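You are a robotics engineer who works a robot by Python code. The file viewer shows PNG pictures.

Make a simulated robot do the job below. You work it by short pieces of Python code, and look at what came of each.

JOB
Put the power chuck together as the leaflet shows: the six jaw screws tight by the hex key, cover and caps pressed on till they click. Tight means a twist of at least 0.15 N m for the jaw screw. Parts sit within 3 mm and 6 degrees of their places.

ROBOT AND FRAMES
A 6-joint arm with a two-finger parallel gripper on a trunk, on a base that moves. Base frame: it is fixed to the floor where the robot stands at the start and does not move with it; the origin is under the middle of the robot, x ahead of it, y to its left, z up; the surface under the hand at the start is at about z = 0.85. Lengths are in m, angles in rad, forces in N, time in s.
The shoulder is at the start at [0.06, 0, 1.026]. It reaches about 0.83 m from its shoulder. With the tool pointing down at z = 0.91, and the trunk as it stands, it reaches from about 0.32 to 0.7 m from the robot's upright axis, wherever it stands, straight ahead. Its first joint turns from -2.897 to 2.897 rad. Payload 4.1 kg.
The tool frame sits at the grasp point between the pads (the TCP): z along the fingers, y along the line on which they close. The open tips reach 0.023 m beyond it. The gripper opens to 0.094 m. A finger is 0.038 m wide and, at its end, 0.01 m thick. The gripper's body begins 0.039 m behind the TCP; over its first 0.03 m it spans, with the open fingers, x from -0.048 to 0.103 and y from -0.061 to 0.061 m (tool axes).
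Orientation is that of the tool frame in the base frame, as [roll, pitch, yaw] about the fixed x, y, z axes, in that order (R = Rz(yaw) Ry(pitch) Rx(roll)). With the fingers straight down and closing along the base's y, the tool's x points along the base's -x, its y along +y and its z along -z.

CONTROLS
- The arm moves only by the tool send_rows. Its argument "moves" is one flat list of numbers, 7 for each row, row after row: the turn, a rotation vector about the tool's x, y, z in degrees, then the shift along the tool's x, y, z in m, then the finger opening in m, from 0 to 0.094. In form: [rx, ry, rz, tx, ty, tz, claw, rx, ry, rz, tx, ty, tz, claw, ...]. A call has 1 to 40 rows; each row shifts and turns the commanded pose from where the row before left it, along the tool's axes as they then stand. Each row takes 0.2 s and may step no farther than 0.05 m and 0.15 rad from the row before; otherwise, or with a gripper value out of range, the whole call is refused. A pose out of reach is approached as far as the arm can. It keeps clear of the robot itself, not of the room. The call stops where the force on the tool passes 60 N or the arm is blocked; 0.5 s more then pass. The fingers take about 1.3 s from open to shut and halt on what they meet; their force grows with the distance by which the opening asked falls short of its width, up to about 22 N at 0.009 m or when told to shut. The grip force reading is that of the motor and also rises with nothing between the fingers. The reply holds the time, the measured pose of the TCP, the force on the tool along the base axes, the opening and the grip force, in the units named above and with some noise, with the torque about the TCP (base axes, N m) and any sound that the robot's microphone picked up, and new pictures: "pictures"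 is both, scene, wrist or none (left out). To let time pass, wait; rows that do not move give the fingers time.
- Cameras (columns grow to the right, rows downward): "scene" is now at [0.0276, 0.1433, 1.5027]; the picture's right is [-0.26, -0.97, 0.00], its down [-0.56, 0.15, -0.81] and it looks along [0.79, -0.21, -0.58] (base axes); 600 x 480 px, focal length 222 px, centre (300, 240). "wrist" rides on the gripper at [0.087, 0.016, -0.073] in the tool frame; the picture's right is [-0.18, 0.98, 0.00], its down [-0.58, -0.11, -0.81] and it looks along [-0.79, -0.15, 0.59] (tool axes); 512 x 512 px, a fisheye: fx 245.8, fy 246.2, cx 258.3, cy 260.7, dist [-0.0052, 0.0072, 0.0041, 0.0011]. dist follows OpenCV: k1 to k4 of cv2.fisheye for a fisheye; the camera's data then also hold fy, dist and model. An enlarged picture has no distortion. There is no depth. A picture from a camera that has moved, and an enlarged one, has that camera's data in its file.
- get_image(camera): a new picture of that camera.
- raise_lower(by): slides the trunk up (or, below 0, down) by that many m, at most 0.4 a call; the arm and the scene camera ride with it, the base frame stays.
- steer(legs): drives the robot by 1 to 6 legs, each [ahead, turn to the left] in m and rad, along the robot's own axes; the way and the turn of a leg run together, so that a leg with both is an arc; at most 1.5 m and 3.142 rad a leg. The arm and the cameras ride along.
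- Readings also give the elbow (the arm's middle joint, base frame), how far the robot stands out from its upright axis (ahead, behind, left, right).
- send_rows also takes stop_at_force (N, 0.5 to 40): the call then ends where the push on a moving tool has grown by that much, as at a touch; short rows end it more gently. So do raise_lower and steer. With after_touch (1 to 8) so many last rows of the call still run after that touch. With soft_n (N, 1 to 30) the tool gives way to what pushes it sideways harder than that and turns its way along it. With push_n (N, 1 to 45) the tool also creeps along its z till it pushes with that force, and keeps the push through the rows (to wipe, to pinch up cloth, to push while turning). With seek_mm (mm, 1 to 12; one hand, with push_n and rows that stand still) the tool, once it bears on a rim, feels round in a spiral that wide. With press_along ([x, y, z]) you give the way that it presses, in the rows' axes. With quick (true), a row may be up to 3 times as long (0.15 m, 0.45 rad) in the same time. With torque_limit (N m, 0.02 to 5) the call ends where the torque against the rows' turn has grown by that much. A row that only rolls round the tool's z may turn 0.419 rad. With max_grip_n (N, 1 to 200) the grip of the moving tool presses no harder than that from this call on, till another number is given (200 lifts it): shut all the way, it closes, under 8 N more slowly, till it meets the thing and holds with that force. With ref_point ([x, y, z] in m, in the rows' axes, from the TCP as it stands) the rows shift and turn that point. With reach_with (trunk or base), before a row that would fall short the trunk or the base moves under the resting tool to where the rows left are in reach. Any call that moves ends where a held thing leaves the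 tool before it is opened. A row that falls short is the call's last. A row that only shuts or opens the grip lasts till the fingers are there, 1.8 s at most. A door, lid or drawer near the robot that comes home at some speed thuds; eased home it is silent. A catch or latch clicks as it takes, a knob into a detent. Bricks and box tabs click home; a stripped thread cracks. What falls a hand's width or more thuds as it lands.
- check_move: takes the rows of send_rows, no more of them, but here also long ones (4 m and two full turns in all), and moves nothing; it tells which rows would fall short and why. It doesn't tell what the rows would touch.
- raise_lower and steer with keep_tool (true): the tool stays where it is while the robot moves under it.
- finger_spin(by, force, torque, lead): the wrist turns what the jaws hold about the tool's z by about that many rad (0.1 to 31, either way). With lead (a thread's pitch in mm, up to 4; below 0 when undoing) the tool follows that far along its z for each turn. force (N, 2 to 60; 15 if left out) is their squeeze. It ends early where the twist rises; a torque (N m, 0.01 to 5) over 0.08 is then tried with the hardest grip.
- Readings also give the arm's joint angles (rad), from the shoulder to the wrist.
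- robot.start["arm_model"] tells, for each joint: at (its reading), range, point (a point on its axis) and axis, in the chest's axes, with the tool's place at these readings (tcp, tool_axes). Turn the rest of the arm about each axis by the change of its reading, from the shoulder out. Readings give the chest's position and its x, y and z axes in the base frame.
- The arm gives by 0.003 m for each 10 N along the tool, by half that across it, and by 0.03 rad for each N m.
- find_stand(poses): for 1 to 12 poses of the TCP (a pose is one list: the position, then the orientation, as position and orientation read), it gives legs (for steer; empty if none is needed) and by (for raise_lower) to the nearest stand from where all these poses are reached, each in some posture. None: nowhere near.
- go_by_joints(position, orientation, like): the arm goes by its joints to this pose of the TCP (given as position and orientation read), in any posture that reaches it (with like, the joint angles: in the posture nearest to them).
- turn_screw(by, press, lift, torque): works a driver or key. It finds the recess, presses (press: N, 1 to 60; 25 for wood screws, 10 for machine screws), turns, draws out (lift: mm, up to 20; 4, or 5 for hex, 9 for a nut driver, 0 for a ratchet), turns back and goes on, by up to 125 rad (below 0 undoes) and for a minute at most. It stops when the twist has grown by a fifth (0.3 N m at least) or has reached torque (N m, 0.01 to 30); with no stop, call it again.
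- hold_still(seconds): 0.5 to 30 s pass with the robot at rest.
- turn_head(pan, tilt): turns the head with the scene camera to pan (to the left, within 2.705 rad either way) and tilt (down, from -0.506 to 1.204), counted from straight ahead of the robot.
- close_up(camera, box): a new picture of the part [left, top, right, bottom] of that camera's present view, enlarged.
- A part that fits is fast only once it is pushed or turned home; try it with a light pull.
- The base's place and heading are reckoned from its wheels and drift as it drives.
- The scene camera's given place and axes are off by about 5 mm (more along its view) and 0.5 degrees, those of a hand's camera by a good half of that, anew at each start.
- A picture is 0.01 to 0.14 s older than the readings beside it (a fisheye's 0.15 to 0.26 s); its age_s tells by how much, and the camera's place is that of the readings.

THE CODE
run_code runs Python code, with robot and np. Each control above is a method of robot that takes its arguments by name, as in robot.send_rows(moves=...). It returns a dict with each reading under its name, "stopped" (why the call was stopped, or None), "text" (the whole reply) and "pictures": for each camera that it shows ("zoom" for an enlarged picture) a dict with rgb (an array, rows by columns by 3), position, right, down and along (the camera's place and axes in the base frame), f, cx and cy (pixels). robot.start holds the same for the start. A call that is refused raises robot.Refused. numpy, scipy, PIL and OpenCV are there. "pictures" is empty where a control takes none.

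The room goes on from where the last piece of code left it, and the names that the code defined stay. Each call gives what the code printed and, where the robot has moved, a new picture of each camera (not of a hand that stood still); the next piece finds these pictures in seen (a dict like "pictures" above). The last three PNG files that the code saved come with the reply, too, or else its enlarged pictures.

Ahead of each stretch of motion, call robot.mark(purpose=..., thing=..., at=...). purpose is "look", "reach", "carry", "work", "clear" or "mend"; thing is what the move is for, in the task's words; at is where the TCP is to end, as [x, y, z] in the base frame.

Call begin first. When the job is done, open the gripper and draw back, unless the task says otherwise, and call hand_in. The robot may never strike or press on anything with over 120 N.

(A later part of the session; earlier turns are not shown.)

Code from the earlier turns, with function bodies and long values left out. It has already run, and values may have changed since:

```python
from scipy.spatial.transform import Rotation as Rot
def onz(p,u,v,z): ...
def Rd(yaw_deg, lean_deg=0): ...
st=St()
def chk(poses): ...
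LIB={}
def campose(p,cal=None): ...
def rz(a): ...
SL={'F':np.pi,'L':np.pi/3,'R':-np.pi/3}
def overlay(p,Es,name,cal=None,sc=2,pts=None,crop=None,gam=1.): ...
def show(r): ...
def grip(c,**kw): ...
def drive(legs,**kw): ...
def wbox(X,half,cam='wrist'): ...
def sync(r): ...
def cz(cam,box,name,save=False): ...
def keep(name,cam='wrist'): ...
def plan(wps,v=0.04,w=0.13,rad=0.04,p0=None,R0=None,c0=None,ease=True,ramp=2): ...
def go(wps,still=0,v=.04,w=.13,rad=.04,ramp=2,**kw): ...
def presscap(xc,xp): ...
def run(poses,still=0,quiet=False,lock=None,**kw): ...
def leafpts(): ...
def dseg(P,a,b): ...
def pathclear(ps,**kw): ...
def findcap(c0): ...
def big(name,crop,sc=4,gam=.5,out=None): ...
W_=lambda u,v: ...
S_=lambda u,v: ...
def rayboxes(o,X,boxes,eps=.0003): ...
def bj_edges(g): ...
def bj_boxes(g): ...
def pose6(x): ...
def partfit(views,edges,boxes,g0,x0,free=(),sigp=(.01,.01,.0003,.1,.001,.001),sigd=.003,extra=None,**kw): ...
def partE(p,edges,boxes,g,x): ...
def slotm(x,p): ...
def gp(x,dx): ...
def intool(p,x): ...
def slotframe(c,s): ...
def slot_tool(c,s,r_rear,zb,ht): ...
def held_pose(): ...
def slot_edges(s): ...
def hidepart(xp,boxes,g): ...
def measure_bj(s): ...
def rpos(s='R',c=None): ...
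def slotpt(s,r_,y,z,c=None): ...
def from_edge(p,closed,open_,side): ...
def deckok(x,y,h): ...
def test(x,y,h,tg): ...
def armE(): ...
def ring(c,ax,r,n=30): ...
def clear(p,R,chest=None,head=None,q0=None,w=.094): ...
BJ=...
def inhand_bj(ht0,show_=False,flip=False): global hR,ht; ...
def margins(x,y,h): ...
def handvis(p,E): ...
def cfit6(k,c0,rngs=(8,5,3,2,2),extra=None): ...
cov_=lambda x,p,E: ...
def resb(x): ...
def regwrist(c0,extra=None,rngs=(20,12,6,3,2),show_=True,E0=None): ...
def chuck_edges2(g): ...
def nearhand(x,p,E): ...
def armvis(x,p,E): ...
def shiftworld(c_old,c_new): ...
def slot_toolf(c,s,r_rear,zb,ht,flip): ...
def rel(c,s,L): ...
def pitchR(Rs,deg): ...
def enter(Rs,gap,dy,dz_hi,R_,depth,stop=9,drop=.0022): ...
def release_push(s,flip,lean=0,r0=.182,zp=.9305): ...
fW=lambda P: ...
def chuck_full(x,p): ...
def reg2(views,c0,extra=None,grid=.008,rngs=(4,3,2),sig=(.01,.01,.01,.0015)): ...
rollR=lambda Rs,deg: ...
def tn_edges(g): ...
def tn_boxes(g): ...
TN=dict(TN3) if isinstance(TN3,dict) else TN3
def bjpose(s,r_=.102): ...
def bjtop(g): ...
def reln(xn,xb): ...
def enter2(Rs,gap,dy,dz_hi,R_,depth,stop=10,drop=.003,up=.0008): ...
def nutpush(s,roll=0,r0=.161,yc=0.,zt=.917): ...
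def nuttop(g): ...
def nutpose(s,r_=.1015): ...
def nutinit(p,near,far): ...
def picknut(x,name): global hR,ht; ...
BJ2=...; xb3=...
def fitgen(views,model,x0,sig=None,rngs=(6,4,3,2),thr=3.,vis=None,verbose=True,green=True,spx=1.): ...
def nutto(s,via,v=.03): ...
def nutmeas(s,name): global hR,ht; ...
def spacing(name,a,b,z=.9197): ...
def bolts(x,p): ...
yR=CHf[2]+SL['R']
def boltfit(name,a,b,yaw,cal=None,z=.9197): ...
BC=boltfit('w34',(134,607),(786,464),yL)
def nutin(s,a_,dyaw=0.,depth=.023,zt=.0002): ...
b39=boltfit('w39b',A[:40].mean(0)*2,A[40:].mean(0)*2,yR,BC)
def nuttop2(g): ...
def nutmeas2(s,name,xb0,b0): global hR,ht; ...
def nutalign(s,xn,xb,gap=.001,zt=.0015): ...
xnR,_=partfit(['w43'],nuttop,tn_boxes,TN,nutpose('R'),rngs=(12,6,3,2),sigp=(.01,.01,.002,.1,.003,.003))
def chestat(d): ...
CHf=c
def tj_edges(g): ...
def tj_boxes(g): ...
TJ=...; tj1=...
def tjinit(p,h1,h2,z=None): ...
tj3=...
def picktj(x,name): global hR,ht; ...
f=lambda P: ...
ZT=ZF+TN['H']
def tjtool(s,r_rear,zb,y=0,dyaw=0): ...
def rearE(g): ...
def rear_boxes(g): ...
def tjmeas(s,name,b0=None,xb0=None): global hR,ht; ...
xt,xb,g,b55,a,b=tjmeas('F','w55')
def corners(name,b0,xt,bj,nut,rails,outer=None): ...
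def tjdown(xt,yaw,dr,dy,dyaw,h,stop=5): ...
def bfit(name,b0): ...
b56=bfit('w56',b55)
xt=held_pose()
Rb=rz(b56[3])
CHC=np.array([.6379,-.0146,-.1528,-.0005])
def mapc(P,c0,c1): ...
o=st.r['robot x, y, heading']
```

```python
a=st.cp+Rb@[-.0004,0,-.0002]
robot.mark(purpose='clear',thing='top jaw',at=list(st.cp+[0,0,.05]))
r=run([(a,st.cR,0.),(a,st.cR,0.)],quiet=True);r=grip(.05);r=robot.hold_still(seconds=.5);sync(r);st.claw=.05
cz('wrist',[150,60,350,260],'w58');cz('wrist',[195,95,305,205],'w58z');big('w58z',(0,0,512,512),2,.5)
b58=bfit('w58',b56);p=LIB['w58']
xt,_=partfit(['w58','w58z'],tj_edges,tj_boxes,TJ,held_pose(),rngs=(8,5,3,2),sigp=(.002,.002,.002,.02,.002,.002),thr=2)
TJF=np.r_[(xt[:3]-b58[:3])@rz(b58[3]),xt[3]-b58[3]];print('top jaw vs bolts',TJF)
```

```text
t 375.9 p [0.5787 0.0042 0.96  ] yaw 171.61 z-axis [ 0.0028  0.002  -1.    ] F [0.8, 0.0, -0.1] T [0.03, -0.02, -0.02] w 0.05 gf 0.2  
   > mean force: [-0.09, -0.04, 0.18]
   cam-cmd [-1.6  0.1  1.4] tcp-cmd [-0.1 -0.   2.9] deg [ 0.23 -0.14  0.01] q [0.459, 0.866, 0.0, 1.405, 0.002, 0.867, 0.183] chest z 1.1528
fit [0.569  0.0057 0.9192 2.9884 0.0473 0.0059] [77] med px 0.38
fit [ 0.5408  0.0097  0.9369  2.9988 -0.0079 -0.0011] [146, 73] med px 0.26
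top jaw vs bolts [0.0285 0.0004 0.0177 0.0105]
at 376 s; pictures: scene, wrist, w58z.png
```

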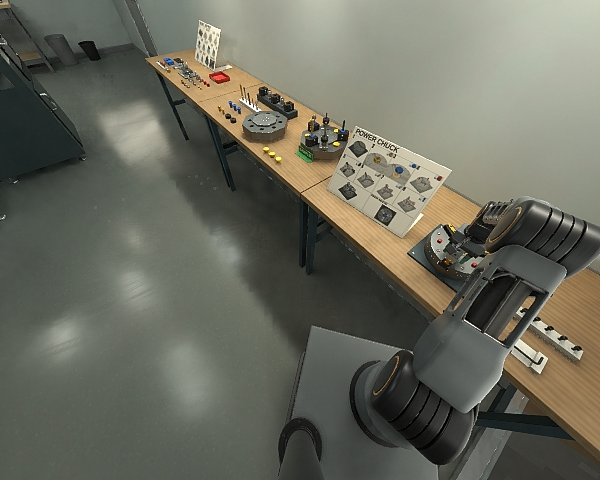

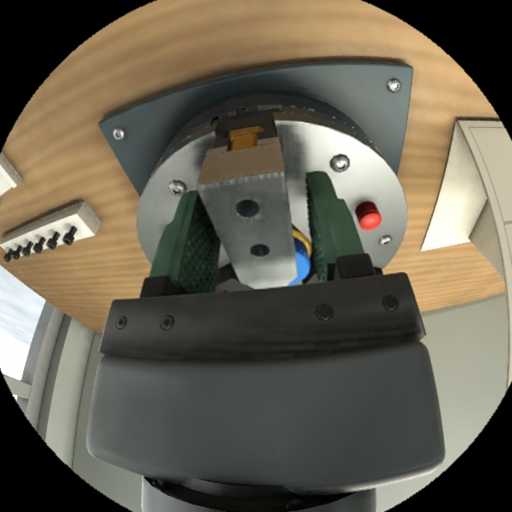

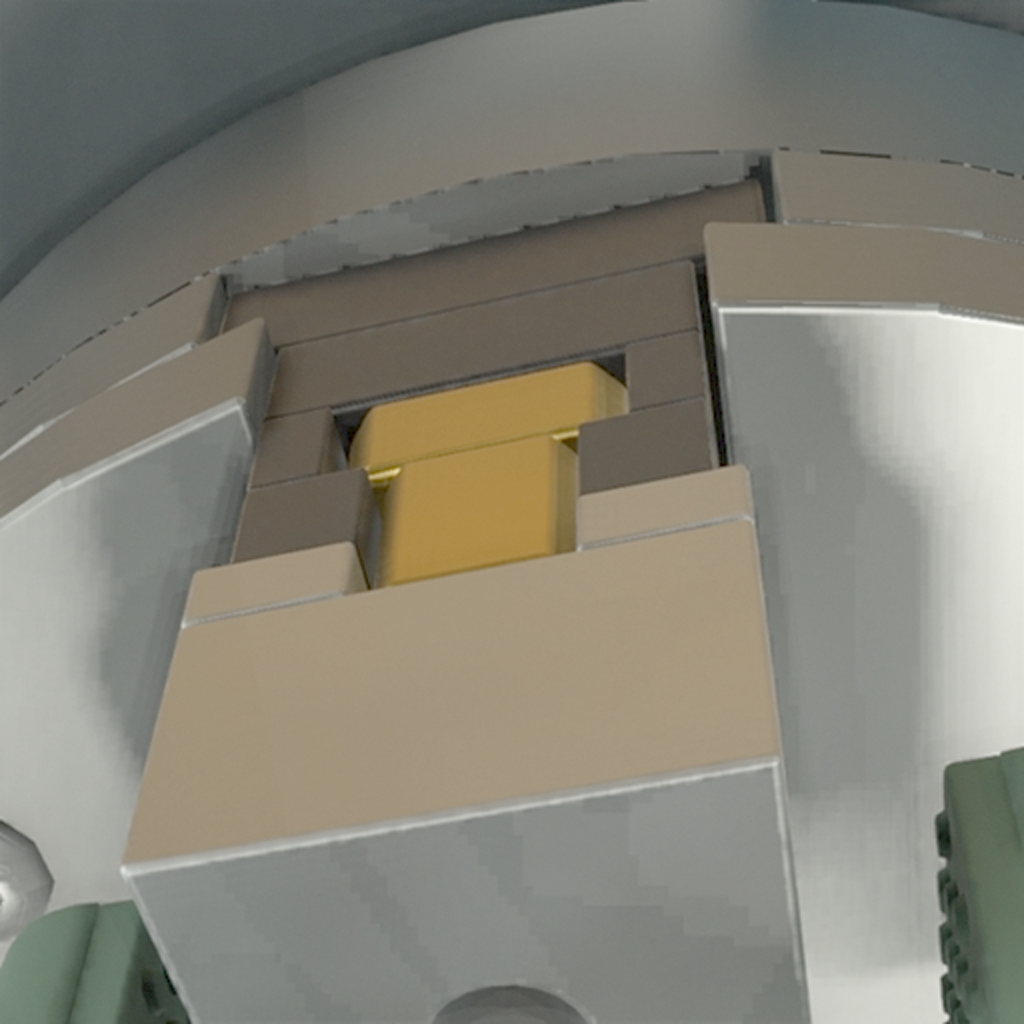

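```python
o=st.r['robot x, y, heading'];leg=[.447,-.02];h=o[2]+leg[1];xy=np.array(o[:2])+leg[0]*np.array([np.cos(o[2]+leg[1]/2),np.sin(o[2]+leg[1]/2)])
g1=mapc(np.r_[gp(tj1,-.037),.876],CHC,CHf)
hov=g1+[-.018,.022,.09];pre=mapc(hov,np.r_[xy,h],np.array(o));print(hov,pre)
wps=[(st.cp+[0,0,.045],),([.55,-.15,1.01],Rd(150),.06),(pre,Rd(88.5),.06)]
ps=plan(wps,v=.04,w=.13,rad=.05);pathclear(ps)
robot.mark(purpose='reach',thing='top jaw',at=list(g1))
r=run(ps,still=1)
cz('wrist',[100,20,400,320],'w59');keep('W59')
cz('scene',wbox(np.r_[CHf[:2],.92],42,'scene'),'s18',save=True);
```

```text
[ 0.8366 -0.2622  0.966 ] [ 0.4507 -0.4632  0.966 ]
min clearance (0.136, 'hand') ik err 0.0 end q [1.32 1.09 0.   0.95 0.   1.1  0.78]
t 380.2 p [ 0.4507 -0.4634  0.9648] yaw 88.50 z-axis [-0.0026  0.0043 -1.    ] F [-0.3, -1.1, -0.4] T [0.04, 0.02, 0.0] w 0.0599 gf 0.1  
   cam-cmd [ 0.1 -0.3 -2.5] tcp-cmd [-0.1 -0.2 -0.8] deg [0.24 0.15 0.  ] q [1.319, 1.098, 0.0, 0.946, 0.002, 1.1, 0.773] chest z 1.1528
at 380 s; pictures: scene, wrist, s18.png
```

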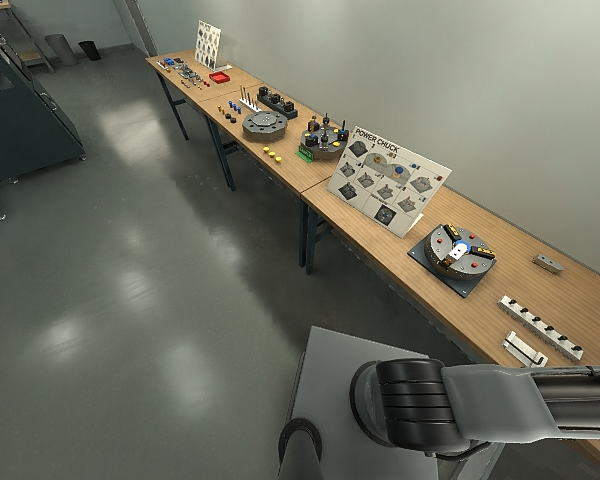

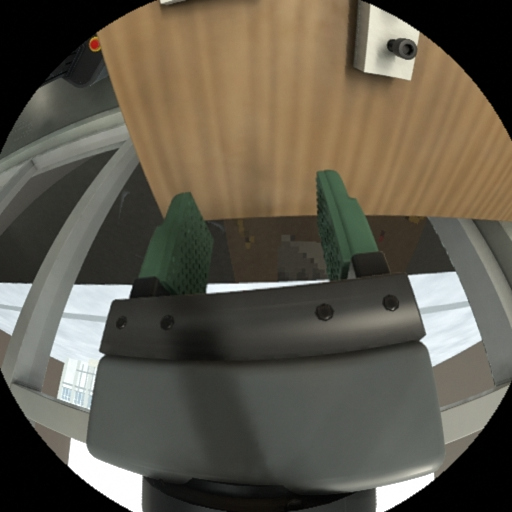

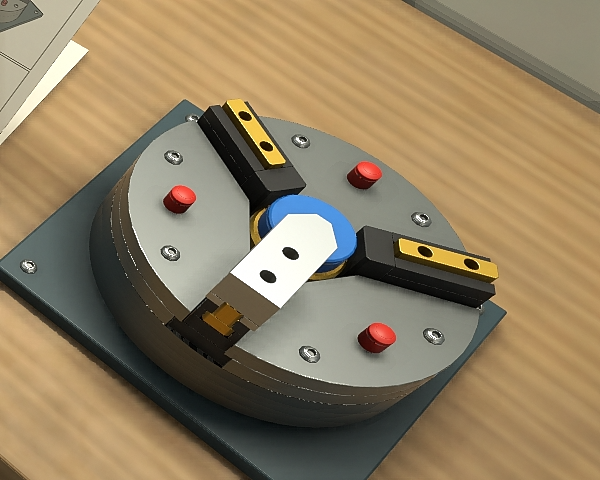

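```python
cz('wrist',[345,0,445,100],'w59scr');big('w59scr',(0,0,512,512),2,.6)
cz('scene',[490,285,590,365],'s18rack')
r=drive([leg])
r=robot.hold_still(seconds=.5);sync(r)
cz('wrist',[130,60,370,300],'w60');big('w60',(0,0,512,512),2,.8)
```

```text
t 382.9 p [ 0.8337 -0.2682  0.9646] yaw 87.29 z-axis [-0.0005  0.0039 -1.    ] F [-0.8, -0.1, 0.9] T [-0.01, 0.0, -0.01] w 0.0599 gf 0.0  
[0.3771, 0.1604, 0.472] [0.3745, 0.1588, 1.1527] [-0.583, 0.007]
at 383 s; pictures: scene, wrist, w59scr.png, w60.png
```

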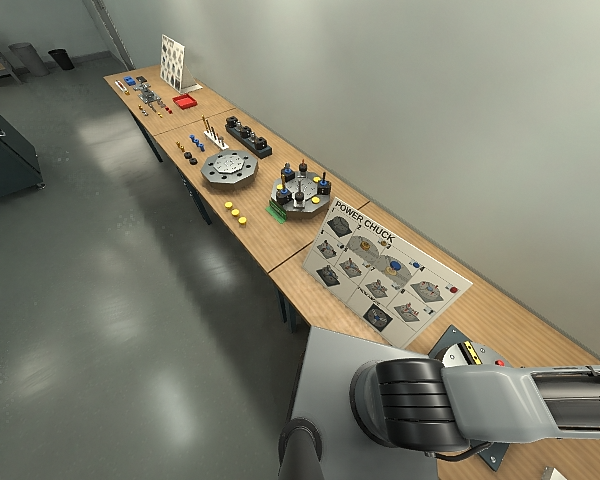

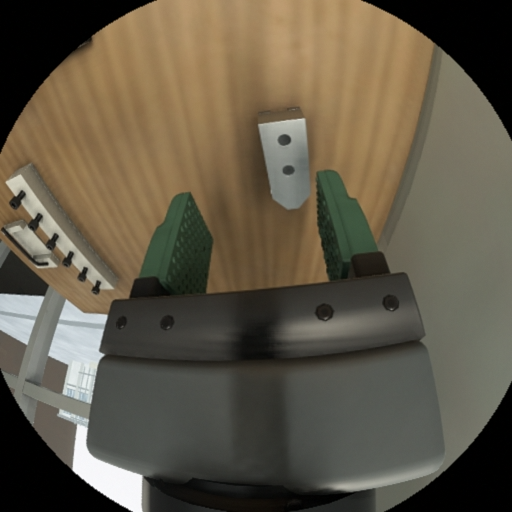

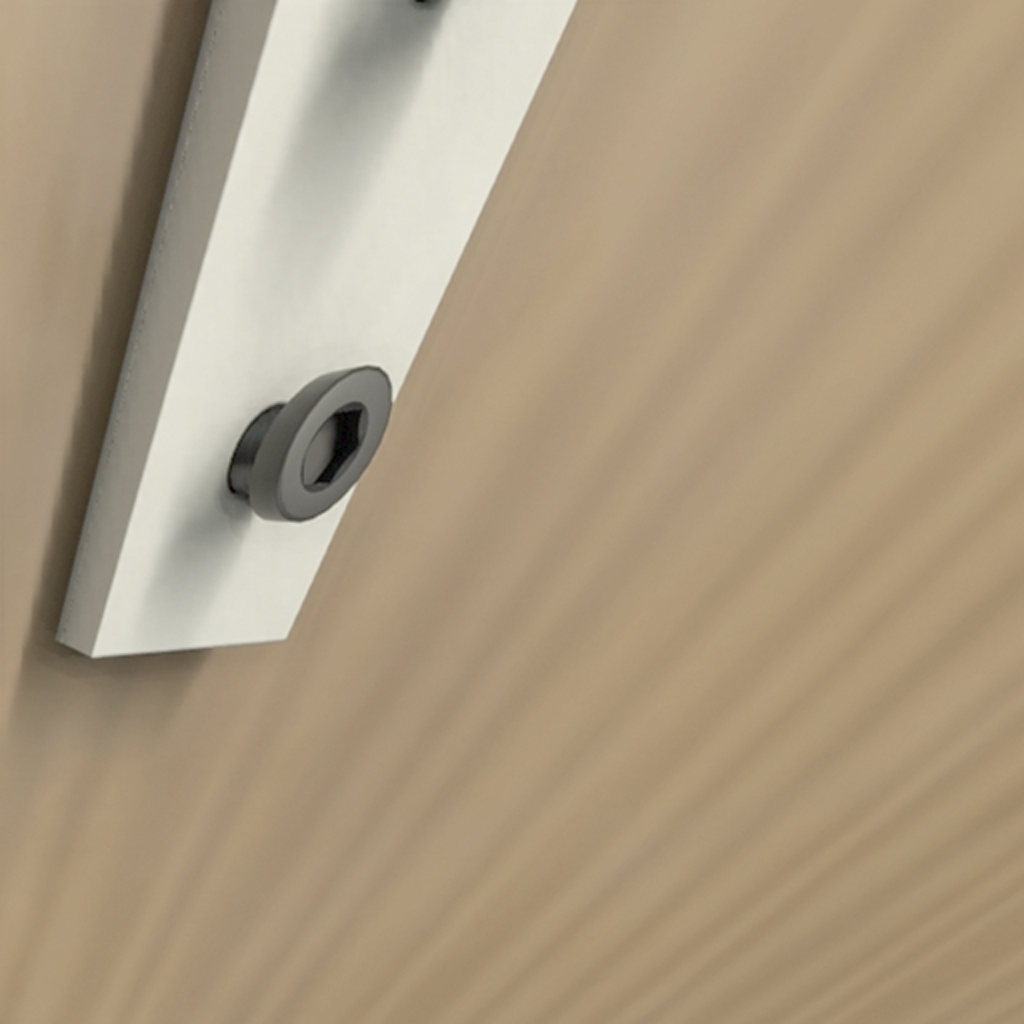

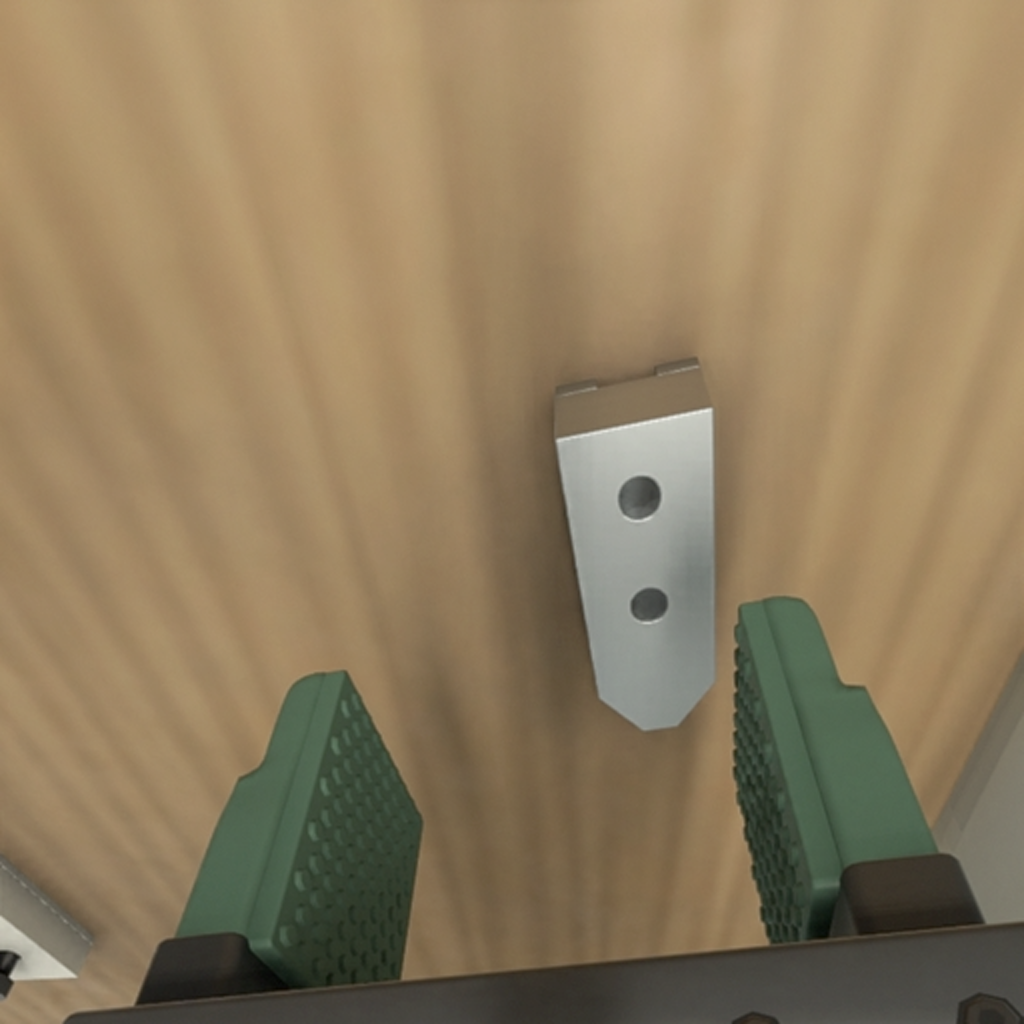

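```python
p=LIB['w60'];x,_=partfit(['w60'],tj_edges,tj_boxes,TJ,tjinit(p,(320,249),(324.5,302.5)),rngs=(5,3,2),sigp=(.01,.01,.001,.1,.001,.001),thr=2);tj1b=x
print('shift vs earlier C',x[:4]-tj1[:4])
c=np.r_[mapc(np.r_[CHC[:2],0],np.r_[tj1[:2],tj1[3]],np.r_[x[:2],x[3]])[:2],CHC[2]+x[3]-tj1[3],-.0005];print(c)
p=cz('scene',[420,315,540,480],'s19');overlay(p,[chuck_full(c,p)],'a',sc=2)
g=gp(x,-.037);Rp=Rd(np.degrees(x[3]));print(clear(np.r_[g,.8755],Rp))
chk([(np.r_[g,.93],Rp,.05),(np.r_[g,.9],Rp,.05),(np.r_[g,.8755],Rp,.05)]);
```

```text
hole spacing 0.025990022525627196
fit [ 0.8538 -0.2476  0.8504  1.5217 -0.0001  0.0001] [187] med px 0.02
shift vs earlier C [0.0034 0.0084 0.0001 0.0072]
[ 0.6396 -0.0078 -0.1456 -0.0005]
(0.162, 'upper', 0.0, array([1.3119, 1.4159, 0.    , 0.6007, 0.0001, 1.1249, 0.782 ]))
every row is in reach
at 383 s; pictures: scene, wrist, a.png
```

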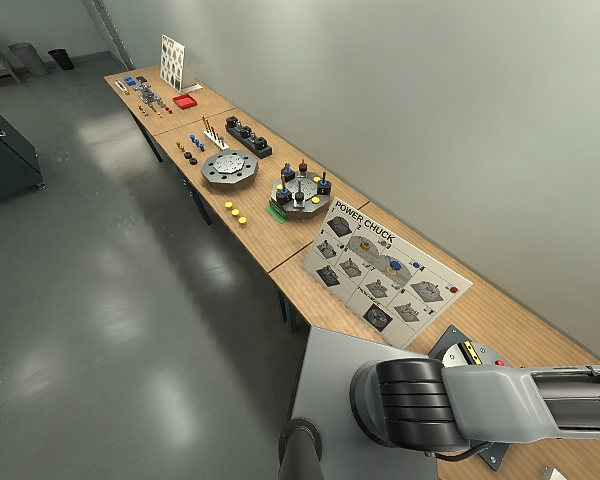

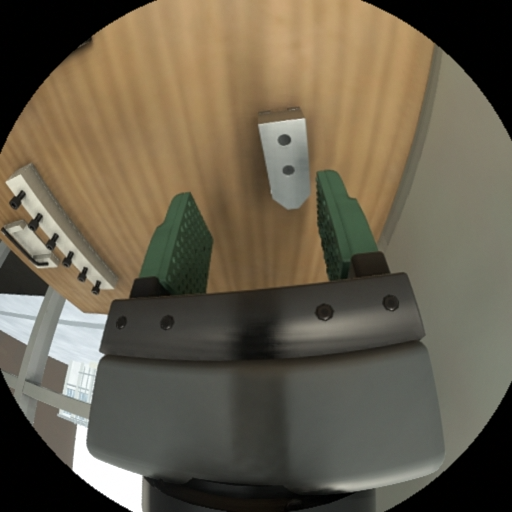

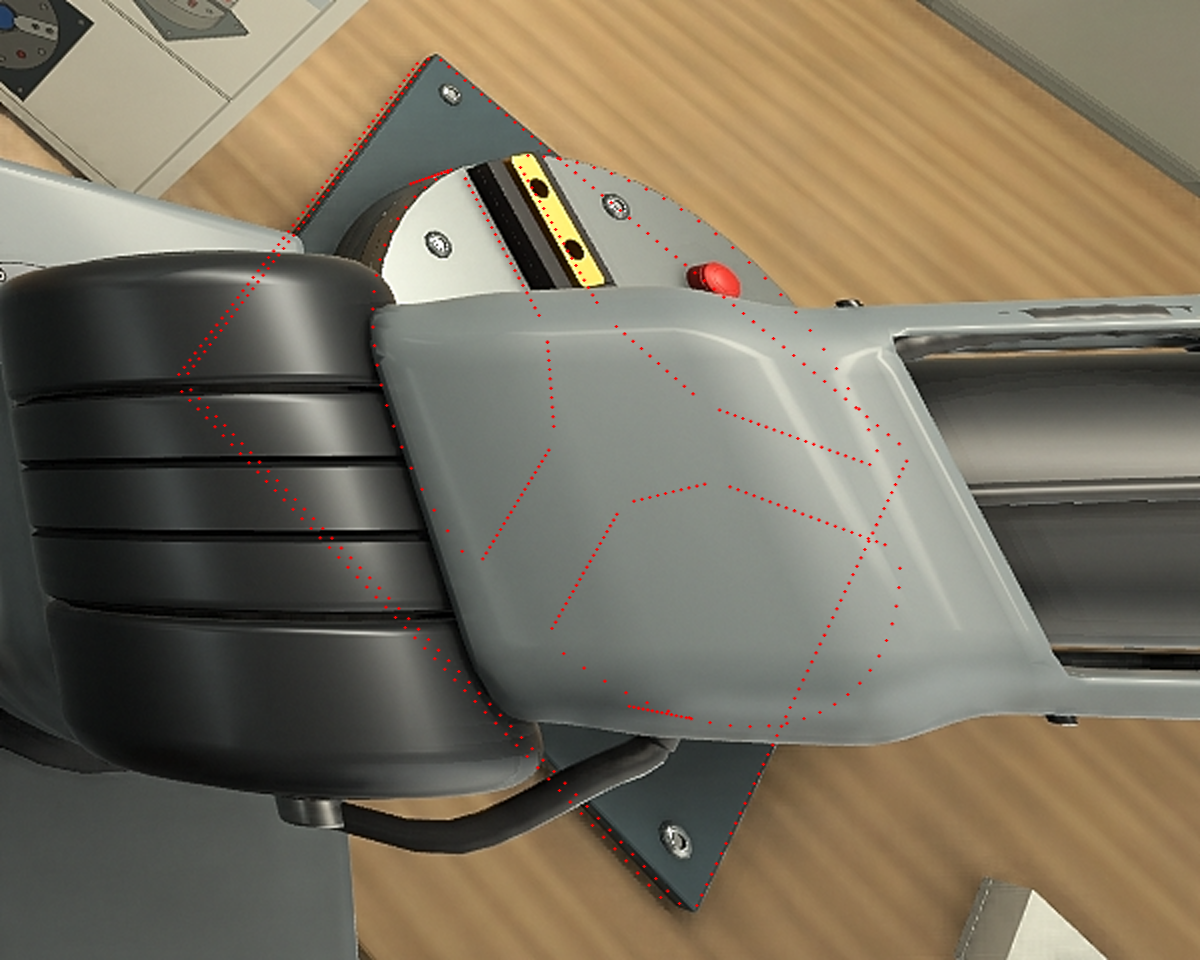

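```python
c=c+[.0006,-.001,0,0];shiftworld(CHf,c);CHf=c
g=gp(tj1b,-.037);Rp=Rd(np.degrees(tj1b[3]));z=tj1b[2]+.0252
r=go([([g[0]-.002,g[1]+.002,z+.055],Rp,.055),([g[0],g[1],z+.025],Rp,.052),([g[0],g[1],z],Rp,.046)],v=.016,ramp=1,rad=.015,quiet=True)
r=grip(0.,quiet=True);r=robot.hold_still(seconds=.5);show(r)
cz('wrist',[150,80,350,280],'w61');p=LIB['w61']
x,_=partfit(['w61'],tj_edges,tj_boxes,TJ,tj1b,rngs=(12,8,5,3,2),sigp=(.01,.01,.002,.1,.003,.003),thr=2)
overlay(p,[partE(p,tj_edges,tj_boxes,TJ,x)],'w61',sc=2);hR,ht=intool(p,x);print(ht,Rot.from_matrix(hR).as_euler('xyz',degrees=True))
if abs(r['gripper_width']-.032)<.001 and abs(ht[2]-.0253)<.002:
    pF,RF=tjtool('R',.1025,ZT+.005,0)
    wps=[(st.cp+[-.006,.006,.025],Rd(92)),([.78,-.21,.965],Rd(175)),([.705,-.115,.99],Rd(255)),(pF+[.008,-.008,.008],Rd(286)),(pF,RF)]
    ps=plan([(st.cp+[0,0,.005],)],v=.003,ramp=1);ps+=plan(wps,p0=ps[-1][0],v=.016,w=.12,rad=.03,ramp=2);pathclear(ps);print(len(ps))
    low=[min(q[2] for q in [p+R@(ht+hR@[x_,y_,0]) for x_ in (0,-.04,-.08) for y_ in (-.016,.016)]) for p,R,c in ps if np.linalg.norm(p[:2]-CHf[:2])<.16];print(np.round(low,3))
    robot.mark(purpose='carry',thing='top jaw',at=list(pF+[0,0,-.0095]))
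    r=run(ps,still=3)
    cz('wrist',[150,60,350,260],'w62');cz('wrist',[195,95,305,205],'w62z');big('w62z',(0,0,512,512),2,.5)
    b62=bfit('w62',np.r_[slotpt('R',.0745,0,.9192),CHf[2]+SL['R']]);overlay(LIB['w62'],[bolts(np.r_[b62,BC[4:]],0),partE(LIB['w62'],tj_edges,tj_boxes,TJ,held_pose())],'a',sc=2,gam=.6)
```

```text
t 387.3 p [ 0.852  -0.285   0.8753] yaw 87.41 z-axis [-0.0007  0.0045 -1.    ] F [-0.4, -0.5, 0.3] T [0.01, -0.01, -0.02] w 0.0321 gf 22.2  
   > mean force: [0.16, -0.04, 0.4]
fit [ 0.8535 -0.2474  0.8508  1.5243 -0.0015 -0.0008] [105] med px 0.26
[ 0.0375 -0.0001  0.0247] [179.8628  -0.2091   0.0721]
min clearance (0.158, 'upper') ik err 0.0 end q [ 1.3   0.4   0.    2.25  0.    0.49 -2.78]
36
[0.96  0.962 0.962 0.962 0.961 0.959 0.955 0.952 0.949 0.946]
t 395.1 p [ 0.6639 -0.0689  0.9707] yaw 291.36 z-axis [ 0.0038 -0.0035 -1.    ] F [0.1, 0.7, -0.9] T [0.0, -0.02, 0.03] w 0.0321 gf 21.9  
   > mean force: [-0.1, 0.05, -1.67]
   cam-cmd [ 0.4  0.5 -0.5] tcp-cmd [-0.3  0.2  0. ] deg [-0.05 -0.02 -0.37] q [1.302, 0.4, 0.0, 2.243, -0.002, 0.492, -2.768] chest z 1.1527
fit [ 0.6673 -0.0748  0.9167 -1.1803  0.0473  0.006 ] [61] med px 0.44
at 395 s; pictures: scene, wrist, w61.png, w62z.png, a.png
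```

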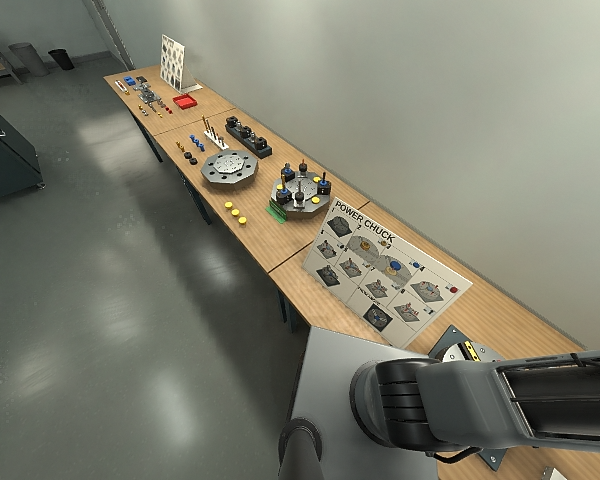

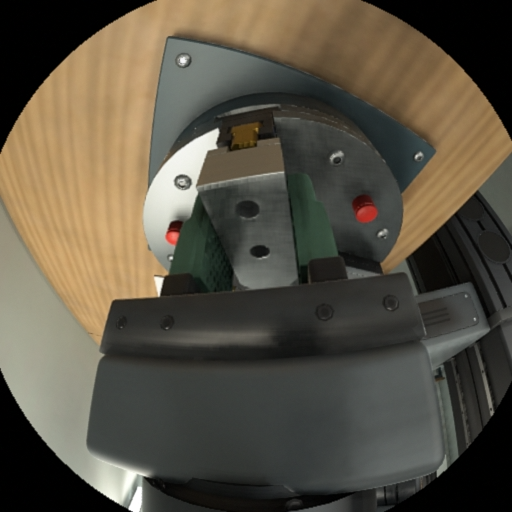

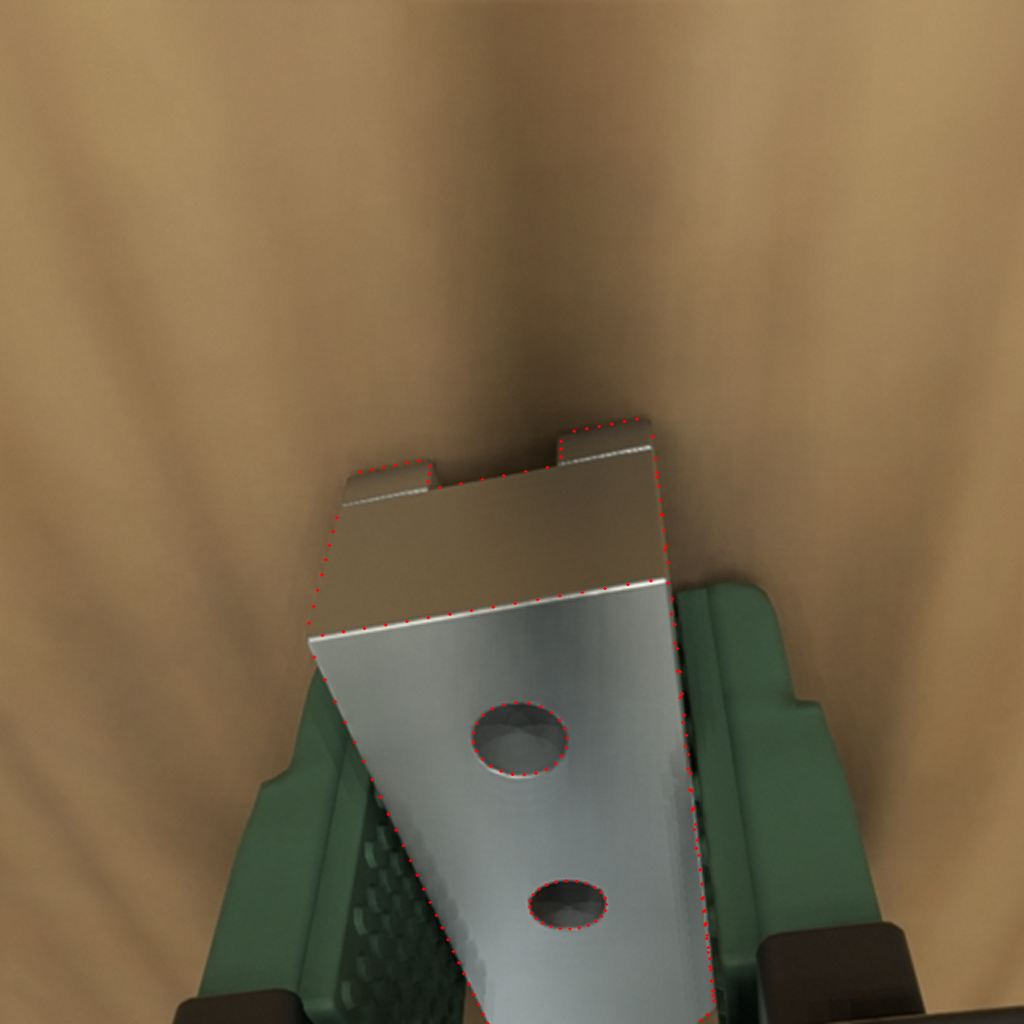

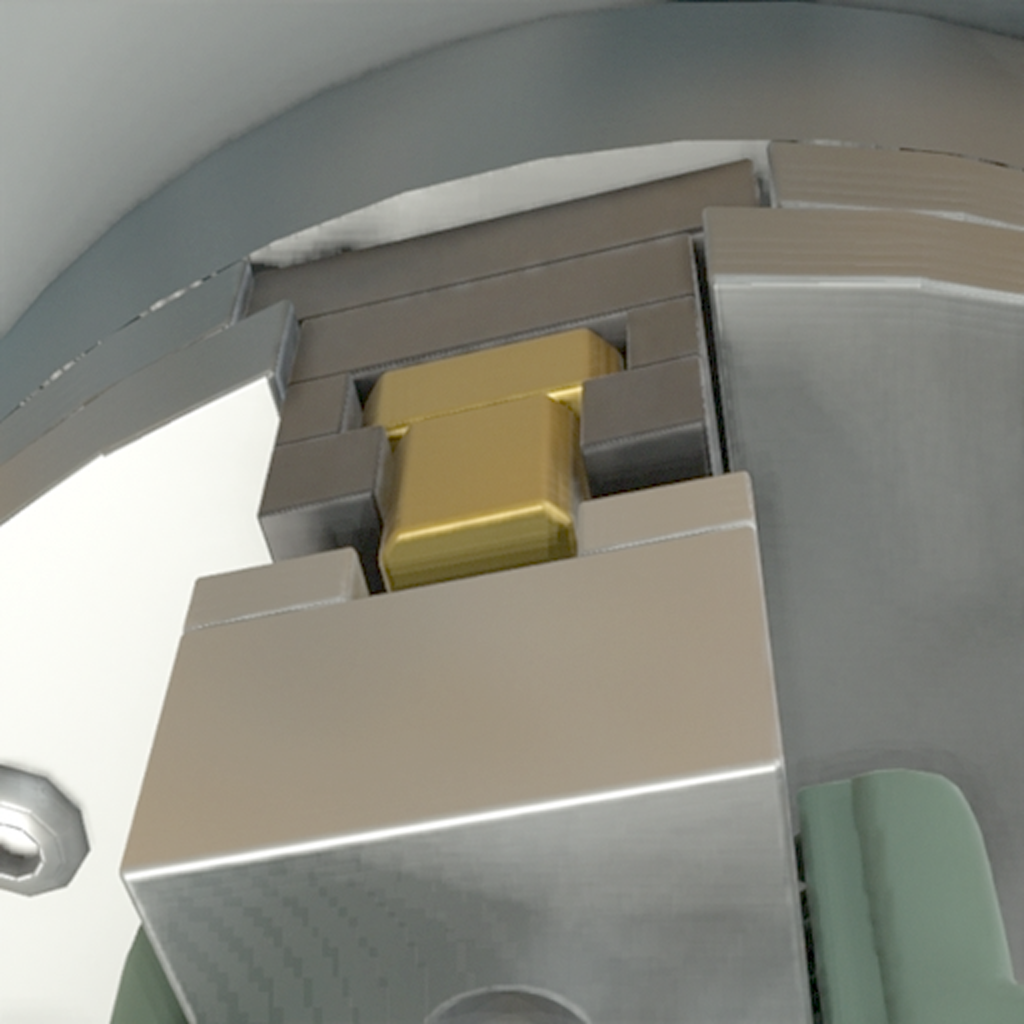

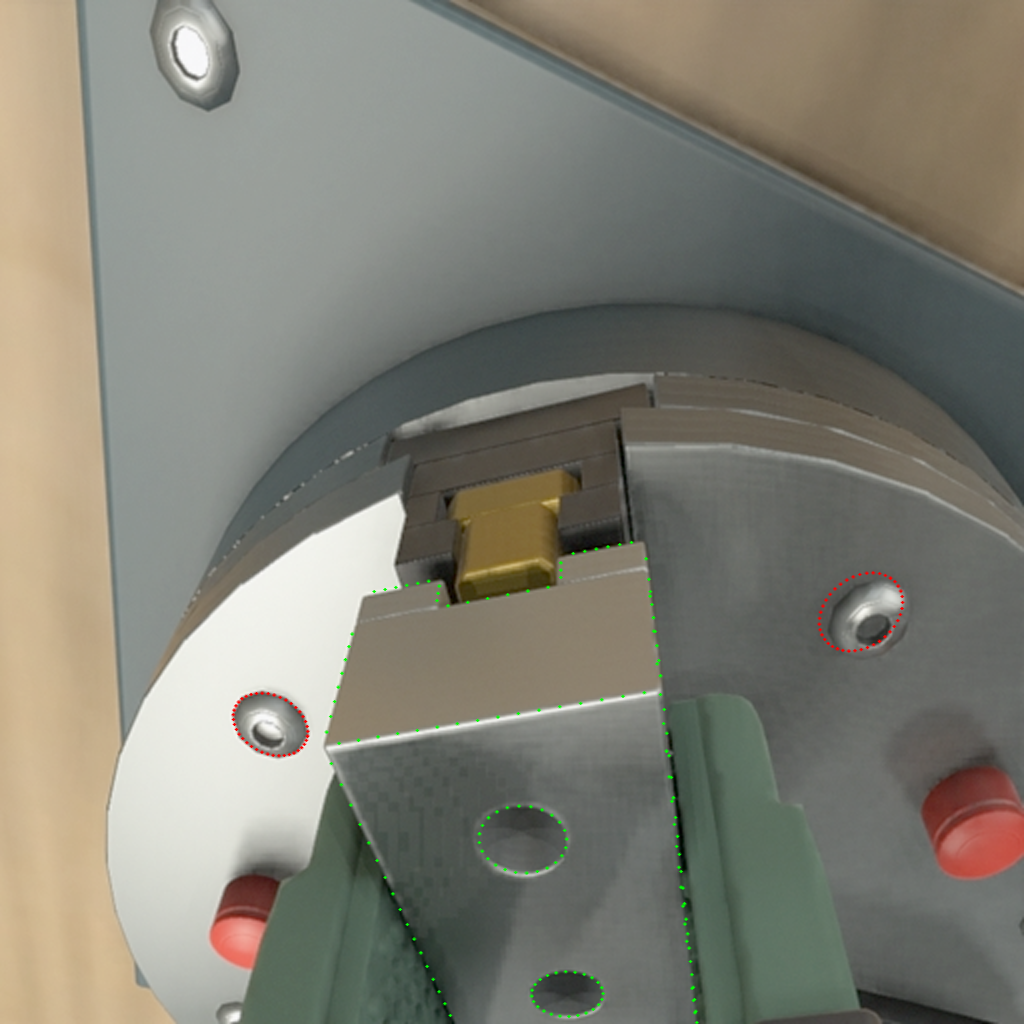

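```python
def bman(name,a,b,yaw,z=.9192):
    p=LIB[name];A=onz(p,a[0]/2,a[1]/2,z);B=onz(p,b[0]/2,b[1]/2,z);c=(A+B)/2;d=A-B;yw=np.arctan2(d[1],d[0])+np.pi/2;yaw=yaw+((yw-yaw+np.pi/2)%np.pi-np.pi/2)
    o=campose(p)[0];k=BC[4]/(np.linalg.norm(d)/2);return np.r_[o+(c-o)*k,yaw]
b62=bman('w62',(271,724),(868,617),CHf[2]+SL['R']);print(b62,CHf[2]+SL['R'])
b62=fitgen(['w62'],bolts,np.r_[b62,BC[4],.0059],sig=(.0005,.0005,.0005,.005,1e-5,.0001),rngs=(2,2),thr=1,green=False)[:4]
xt,_=partfit(['w62','w62z'],tj_edges,tj_boxes,TJ,held_pose(),rngs=(4,3,2),sigp=(.001,.001,.0005,.01,.003,.005),thr=2);print(intool(LIB['w62'],xt)[1])
corners('w62z',b62,xt,[(258,517),(705,420)],[(381,551),(576,523)],[(356,547),(579,503)],[(195,579),(750,471)])
print('nut rear edge',np.round((onz(LIB['w62z'],470/2,517/2,b62[2]+xb3[2]-.9197+BJ['z1']+TN['H'])-b62[:3])@rz(b62[3])*1e3,2))
print('yaw jaw-bolts',np.degrees(xt[3]-b62[3]),'nut yaw-bolts earlier',np.degrees(xnR[3]-b39[3]))
overlay(LIB['w62'],[bolts(np.r_[b62,BC[4:]],0)],'a',sc=2,gam=.6,crop=(80,250,500,420))
```

```text
[ 0.6667 -0.0756  0.918  -1.1912] -1.1928237468543987
fit [ 0.6667 -0.0755  0.9181 -1.1907  0.0473  0.0058] [73] med px 0.47
fit [ 0.6777 -0.1038  0.9461 -1.1955 -0.0028  0.0008] [103, 72] med px 0.25
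[ 0.0374 -0.0001  0.0248]
bj mid [28.57  0.01 17.52] width 27.82
nut mid [26.62  0.26 21.74] width 11.86
rails mid [30.33 -0.23 27.99] width 12.83
outer mid [30.28 -0.17 27.99] width 31.92
nut rear edge [27.86  0.44 21.74]
yaw jaw-bolts -0.2710610788875577 nut yaw-bolts earlier 0.7300653861851839
at 395 s; pictures: a.png
```

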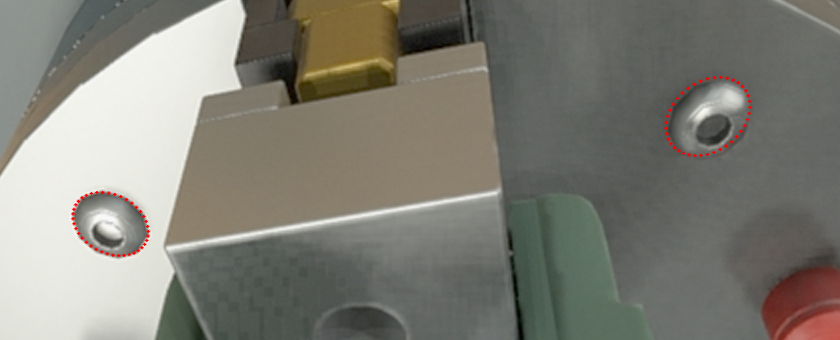

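```python
hR,ht=intool(LIB['w62'],xt)
r=tjdown(xt,b62[3],-.0018,.00045,.9,.0102)
cz('wrist',[150,60,350,260],'w63');cz('wrist',[195,95,305,205],'w63z');big('w63z',(0,0,512,512),2,.5)
b63=bfit('w63',b62);overlay(LIB['w63'],[bolts(np.r_[b63,BC[4:]],0)],'a',sc=2,gam=.6,crop=(80,250,500,420));xt=held_pose();print('jaw bottom over bj top',xt[2]-(b63[2]+xb3[2]-.9197+BJ2['H']))
```

```text
t 396.9 p [ 0.6631 -0.0673  0.966 ] yaw 292.28 z-axis [ 0.0039 -0.0021 -1.    ] F [0.2, -0.6, 1.2] T [0.01, 0.02, 0.0] w 0.0321 gf 22.1 STOP: stopped in row 7: the force on the tool changed by as much as was asked; the commanded pose now lies on the row's line, as far along as the tool got
   cam-cmd [-0.7  1.8  8.1] tcp-cmd [-0.4 -0.1  6. ] deg [ 0.02  0.15 -0.24] q [1.3, 0.41, 0.0, 2.25, 0.0, 0.475, -2.786] chest z 1.1527
moved [-0.0028 -0.0004 -0.0047] [-0.0018 -0.0002 -0.0047]
t 397.5 p [ 0.6631 -0.0673  0.966 ] yaw 292.28 z-axis [ 0.0039 -0.0021 -1.    ] F [-0.3, 0.3, 0.4] T [0.03, -0.02, 0.03] w 0.0321 gf 22.6  
   > mean force: [0.1, -0.43, 0.53]
fit [ 0.6666 -0.0764  0.9202 -1.206   0.0473  0.0059] [61] med px 0.32
jaw bottom over bj top 0.0036677833689103823
at 397 s; pictures: scene, wrist, w63z.png, a.png
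```

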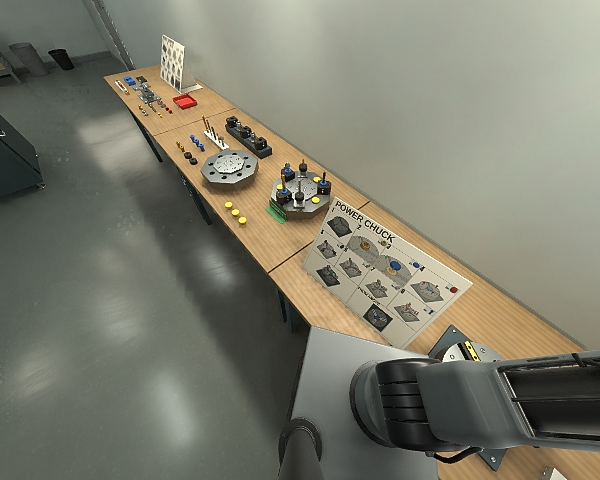

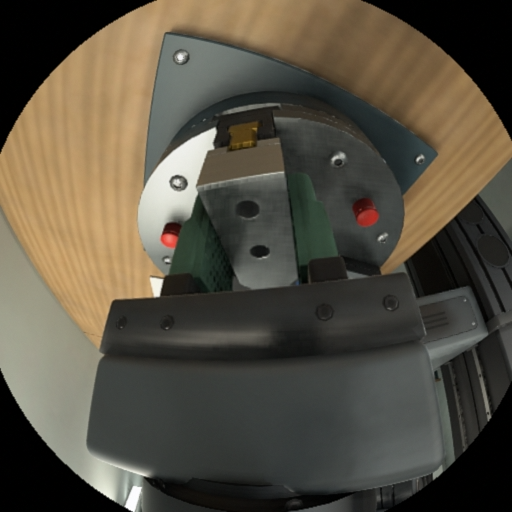

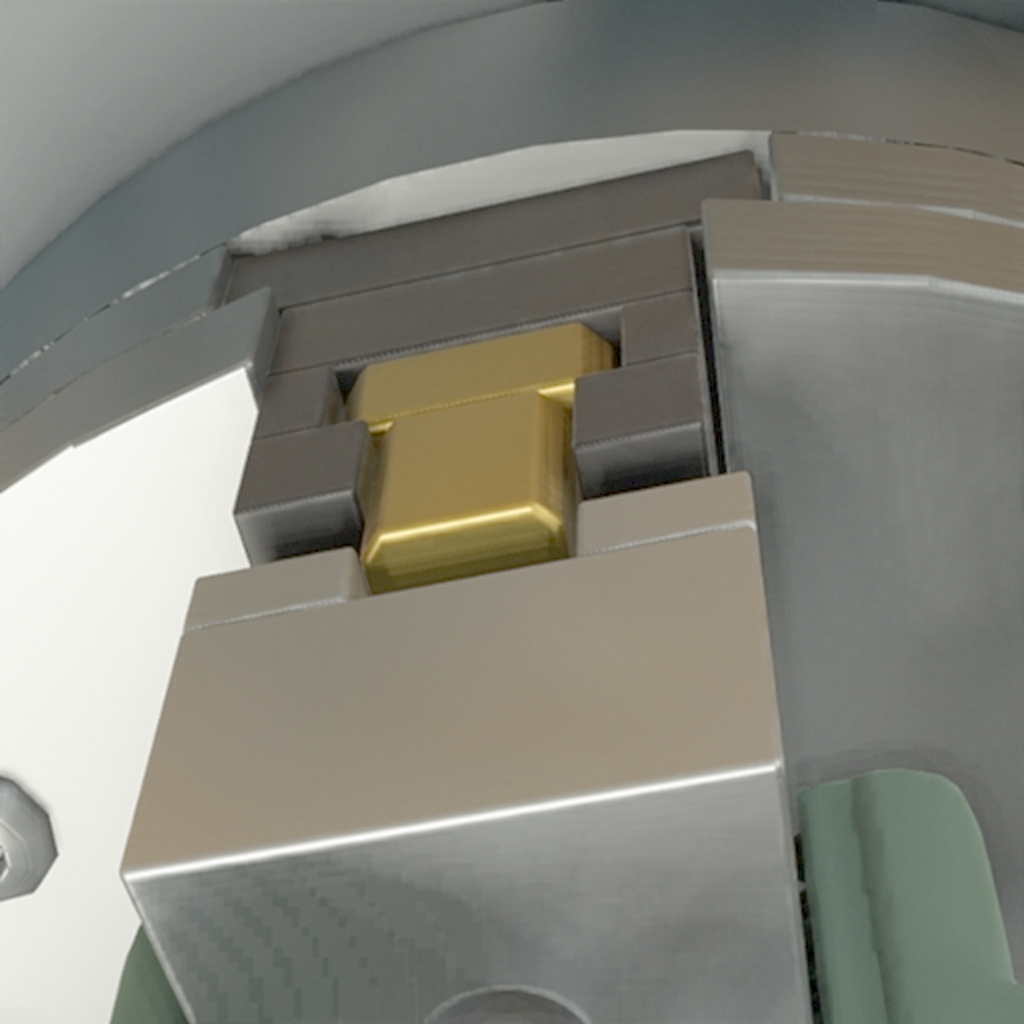

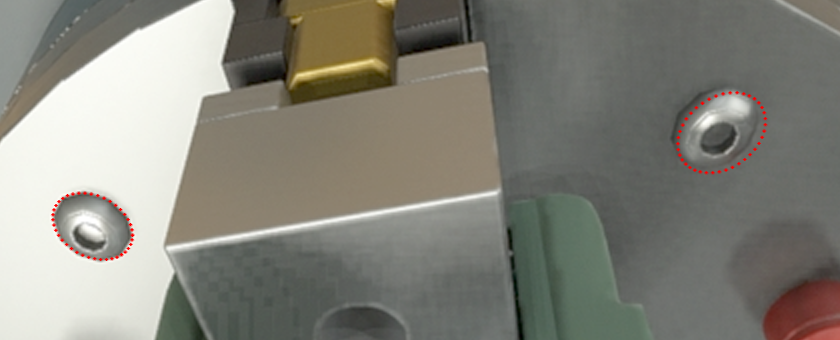

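```python
p=LIB['w43'];b43=bman('w43',(126,676),(796,538),yR);b43=fitgen(['w43'],bolts,np.r_[b43,BC[4],.0059],sig=(.001,.001,.001,.01,1e-5,.0001),rngs=(3,2),thr=1.5,green=False)[:4]
x0=nutinit(p,(193.5,278),(226.5,389));x0[2]=b43[2]-.9197+xb3[2]+BJ['z1']
a=onz(p,386.5/2,556/2,x0[2]+TN['H']);b=onz(p,453/2,778/2,x0[2]+TN['H']);print('holes',np.round((a-b43[:3])@rz(b43[3])*1e3,2),np.round((b-b43[:3])@rz(b43[3])*1e3,2))
xn,_=partfit(['w43'],nuttop,tn_boxes,TN,np.r_[b+(b-a)/np.linalg.norm(b-a)*.0145-[0,0,TN['H']],np.arctan2(*(b-a)[1::-1]),0,0],rngs=(3,2),sigp=(.002,.002,.0003,.05,.001,.001))
print('nut',np.round((xn[:3]-b43[:3])@rz(b43[3])*1e3,2),np.degrees(xn[3]-b43[3]));overlay(p,[partE(p,nuttop,tn_boxes,TN,xn),bolts(np.r_[b43,BC[4:]],0)],'b',sc=2)
p=LIB['w63z']
def lineyaw(p,a,b,z):
    d=onz(p,a[0]/2,a[1]/2,z)-onz(p,b[0]/2,b[1]/2,z);return np.degrees(np.arctan2(d[1],d[0]))-90
print('bj bottom',lineyaw(p,(231,255),(752,150),.897),'seam',lineyaw(p,(280,308),(688,225),.908),'top',lineyaw(p,(234,514),(703,421),.937),'jaw top',lineyaw(p,(124,878),(782,764),.969),'rails',lineyaw(p,(195,579),(750,471),.941),'held',np.degrees(xt[3]),'bolts',np.degrees(b63[3]),np.degrees(b62[3]))
cz('scene',wbox(slotpt('R',.08,0,.95),16,'scene'),'s20');big('s20',(0,0,600,480),2,.6)
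```

```text
fit [ 0.6632 -0.0824  0.9189 -1.2039  0.0473  0.0059] [77] med px 0.28
hole spacing 0.05049760008862226
holes [-15.18   0.16  21.74] [10.98  0.44 21.74]
fit [ 0.6731 -0.1062  0.9178 -1.1895 -0.0001  0.0001] [101] med px 0.44
nut [25.76  0.72 -1.03] 0.8224506213852918
bj bottom -68.57943722144006 seam -68.24599481883348 top -67.6554622572212 jaw top -67.29437042903444 rails -67.57877955610618 held -67.57734313604463 bolts -69.09830730571764 -68.22383135177556
at 397 s; pictures: b.png, s20.png
```

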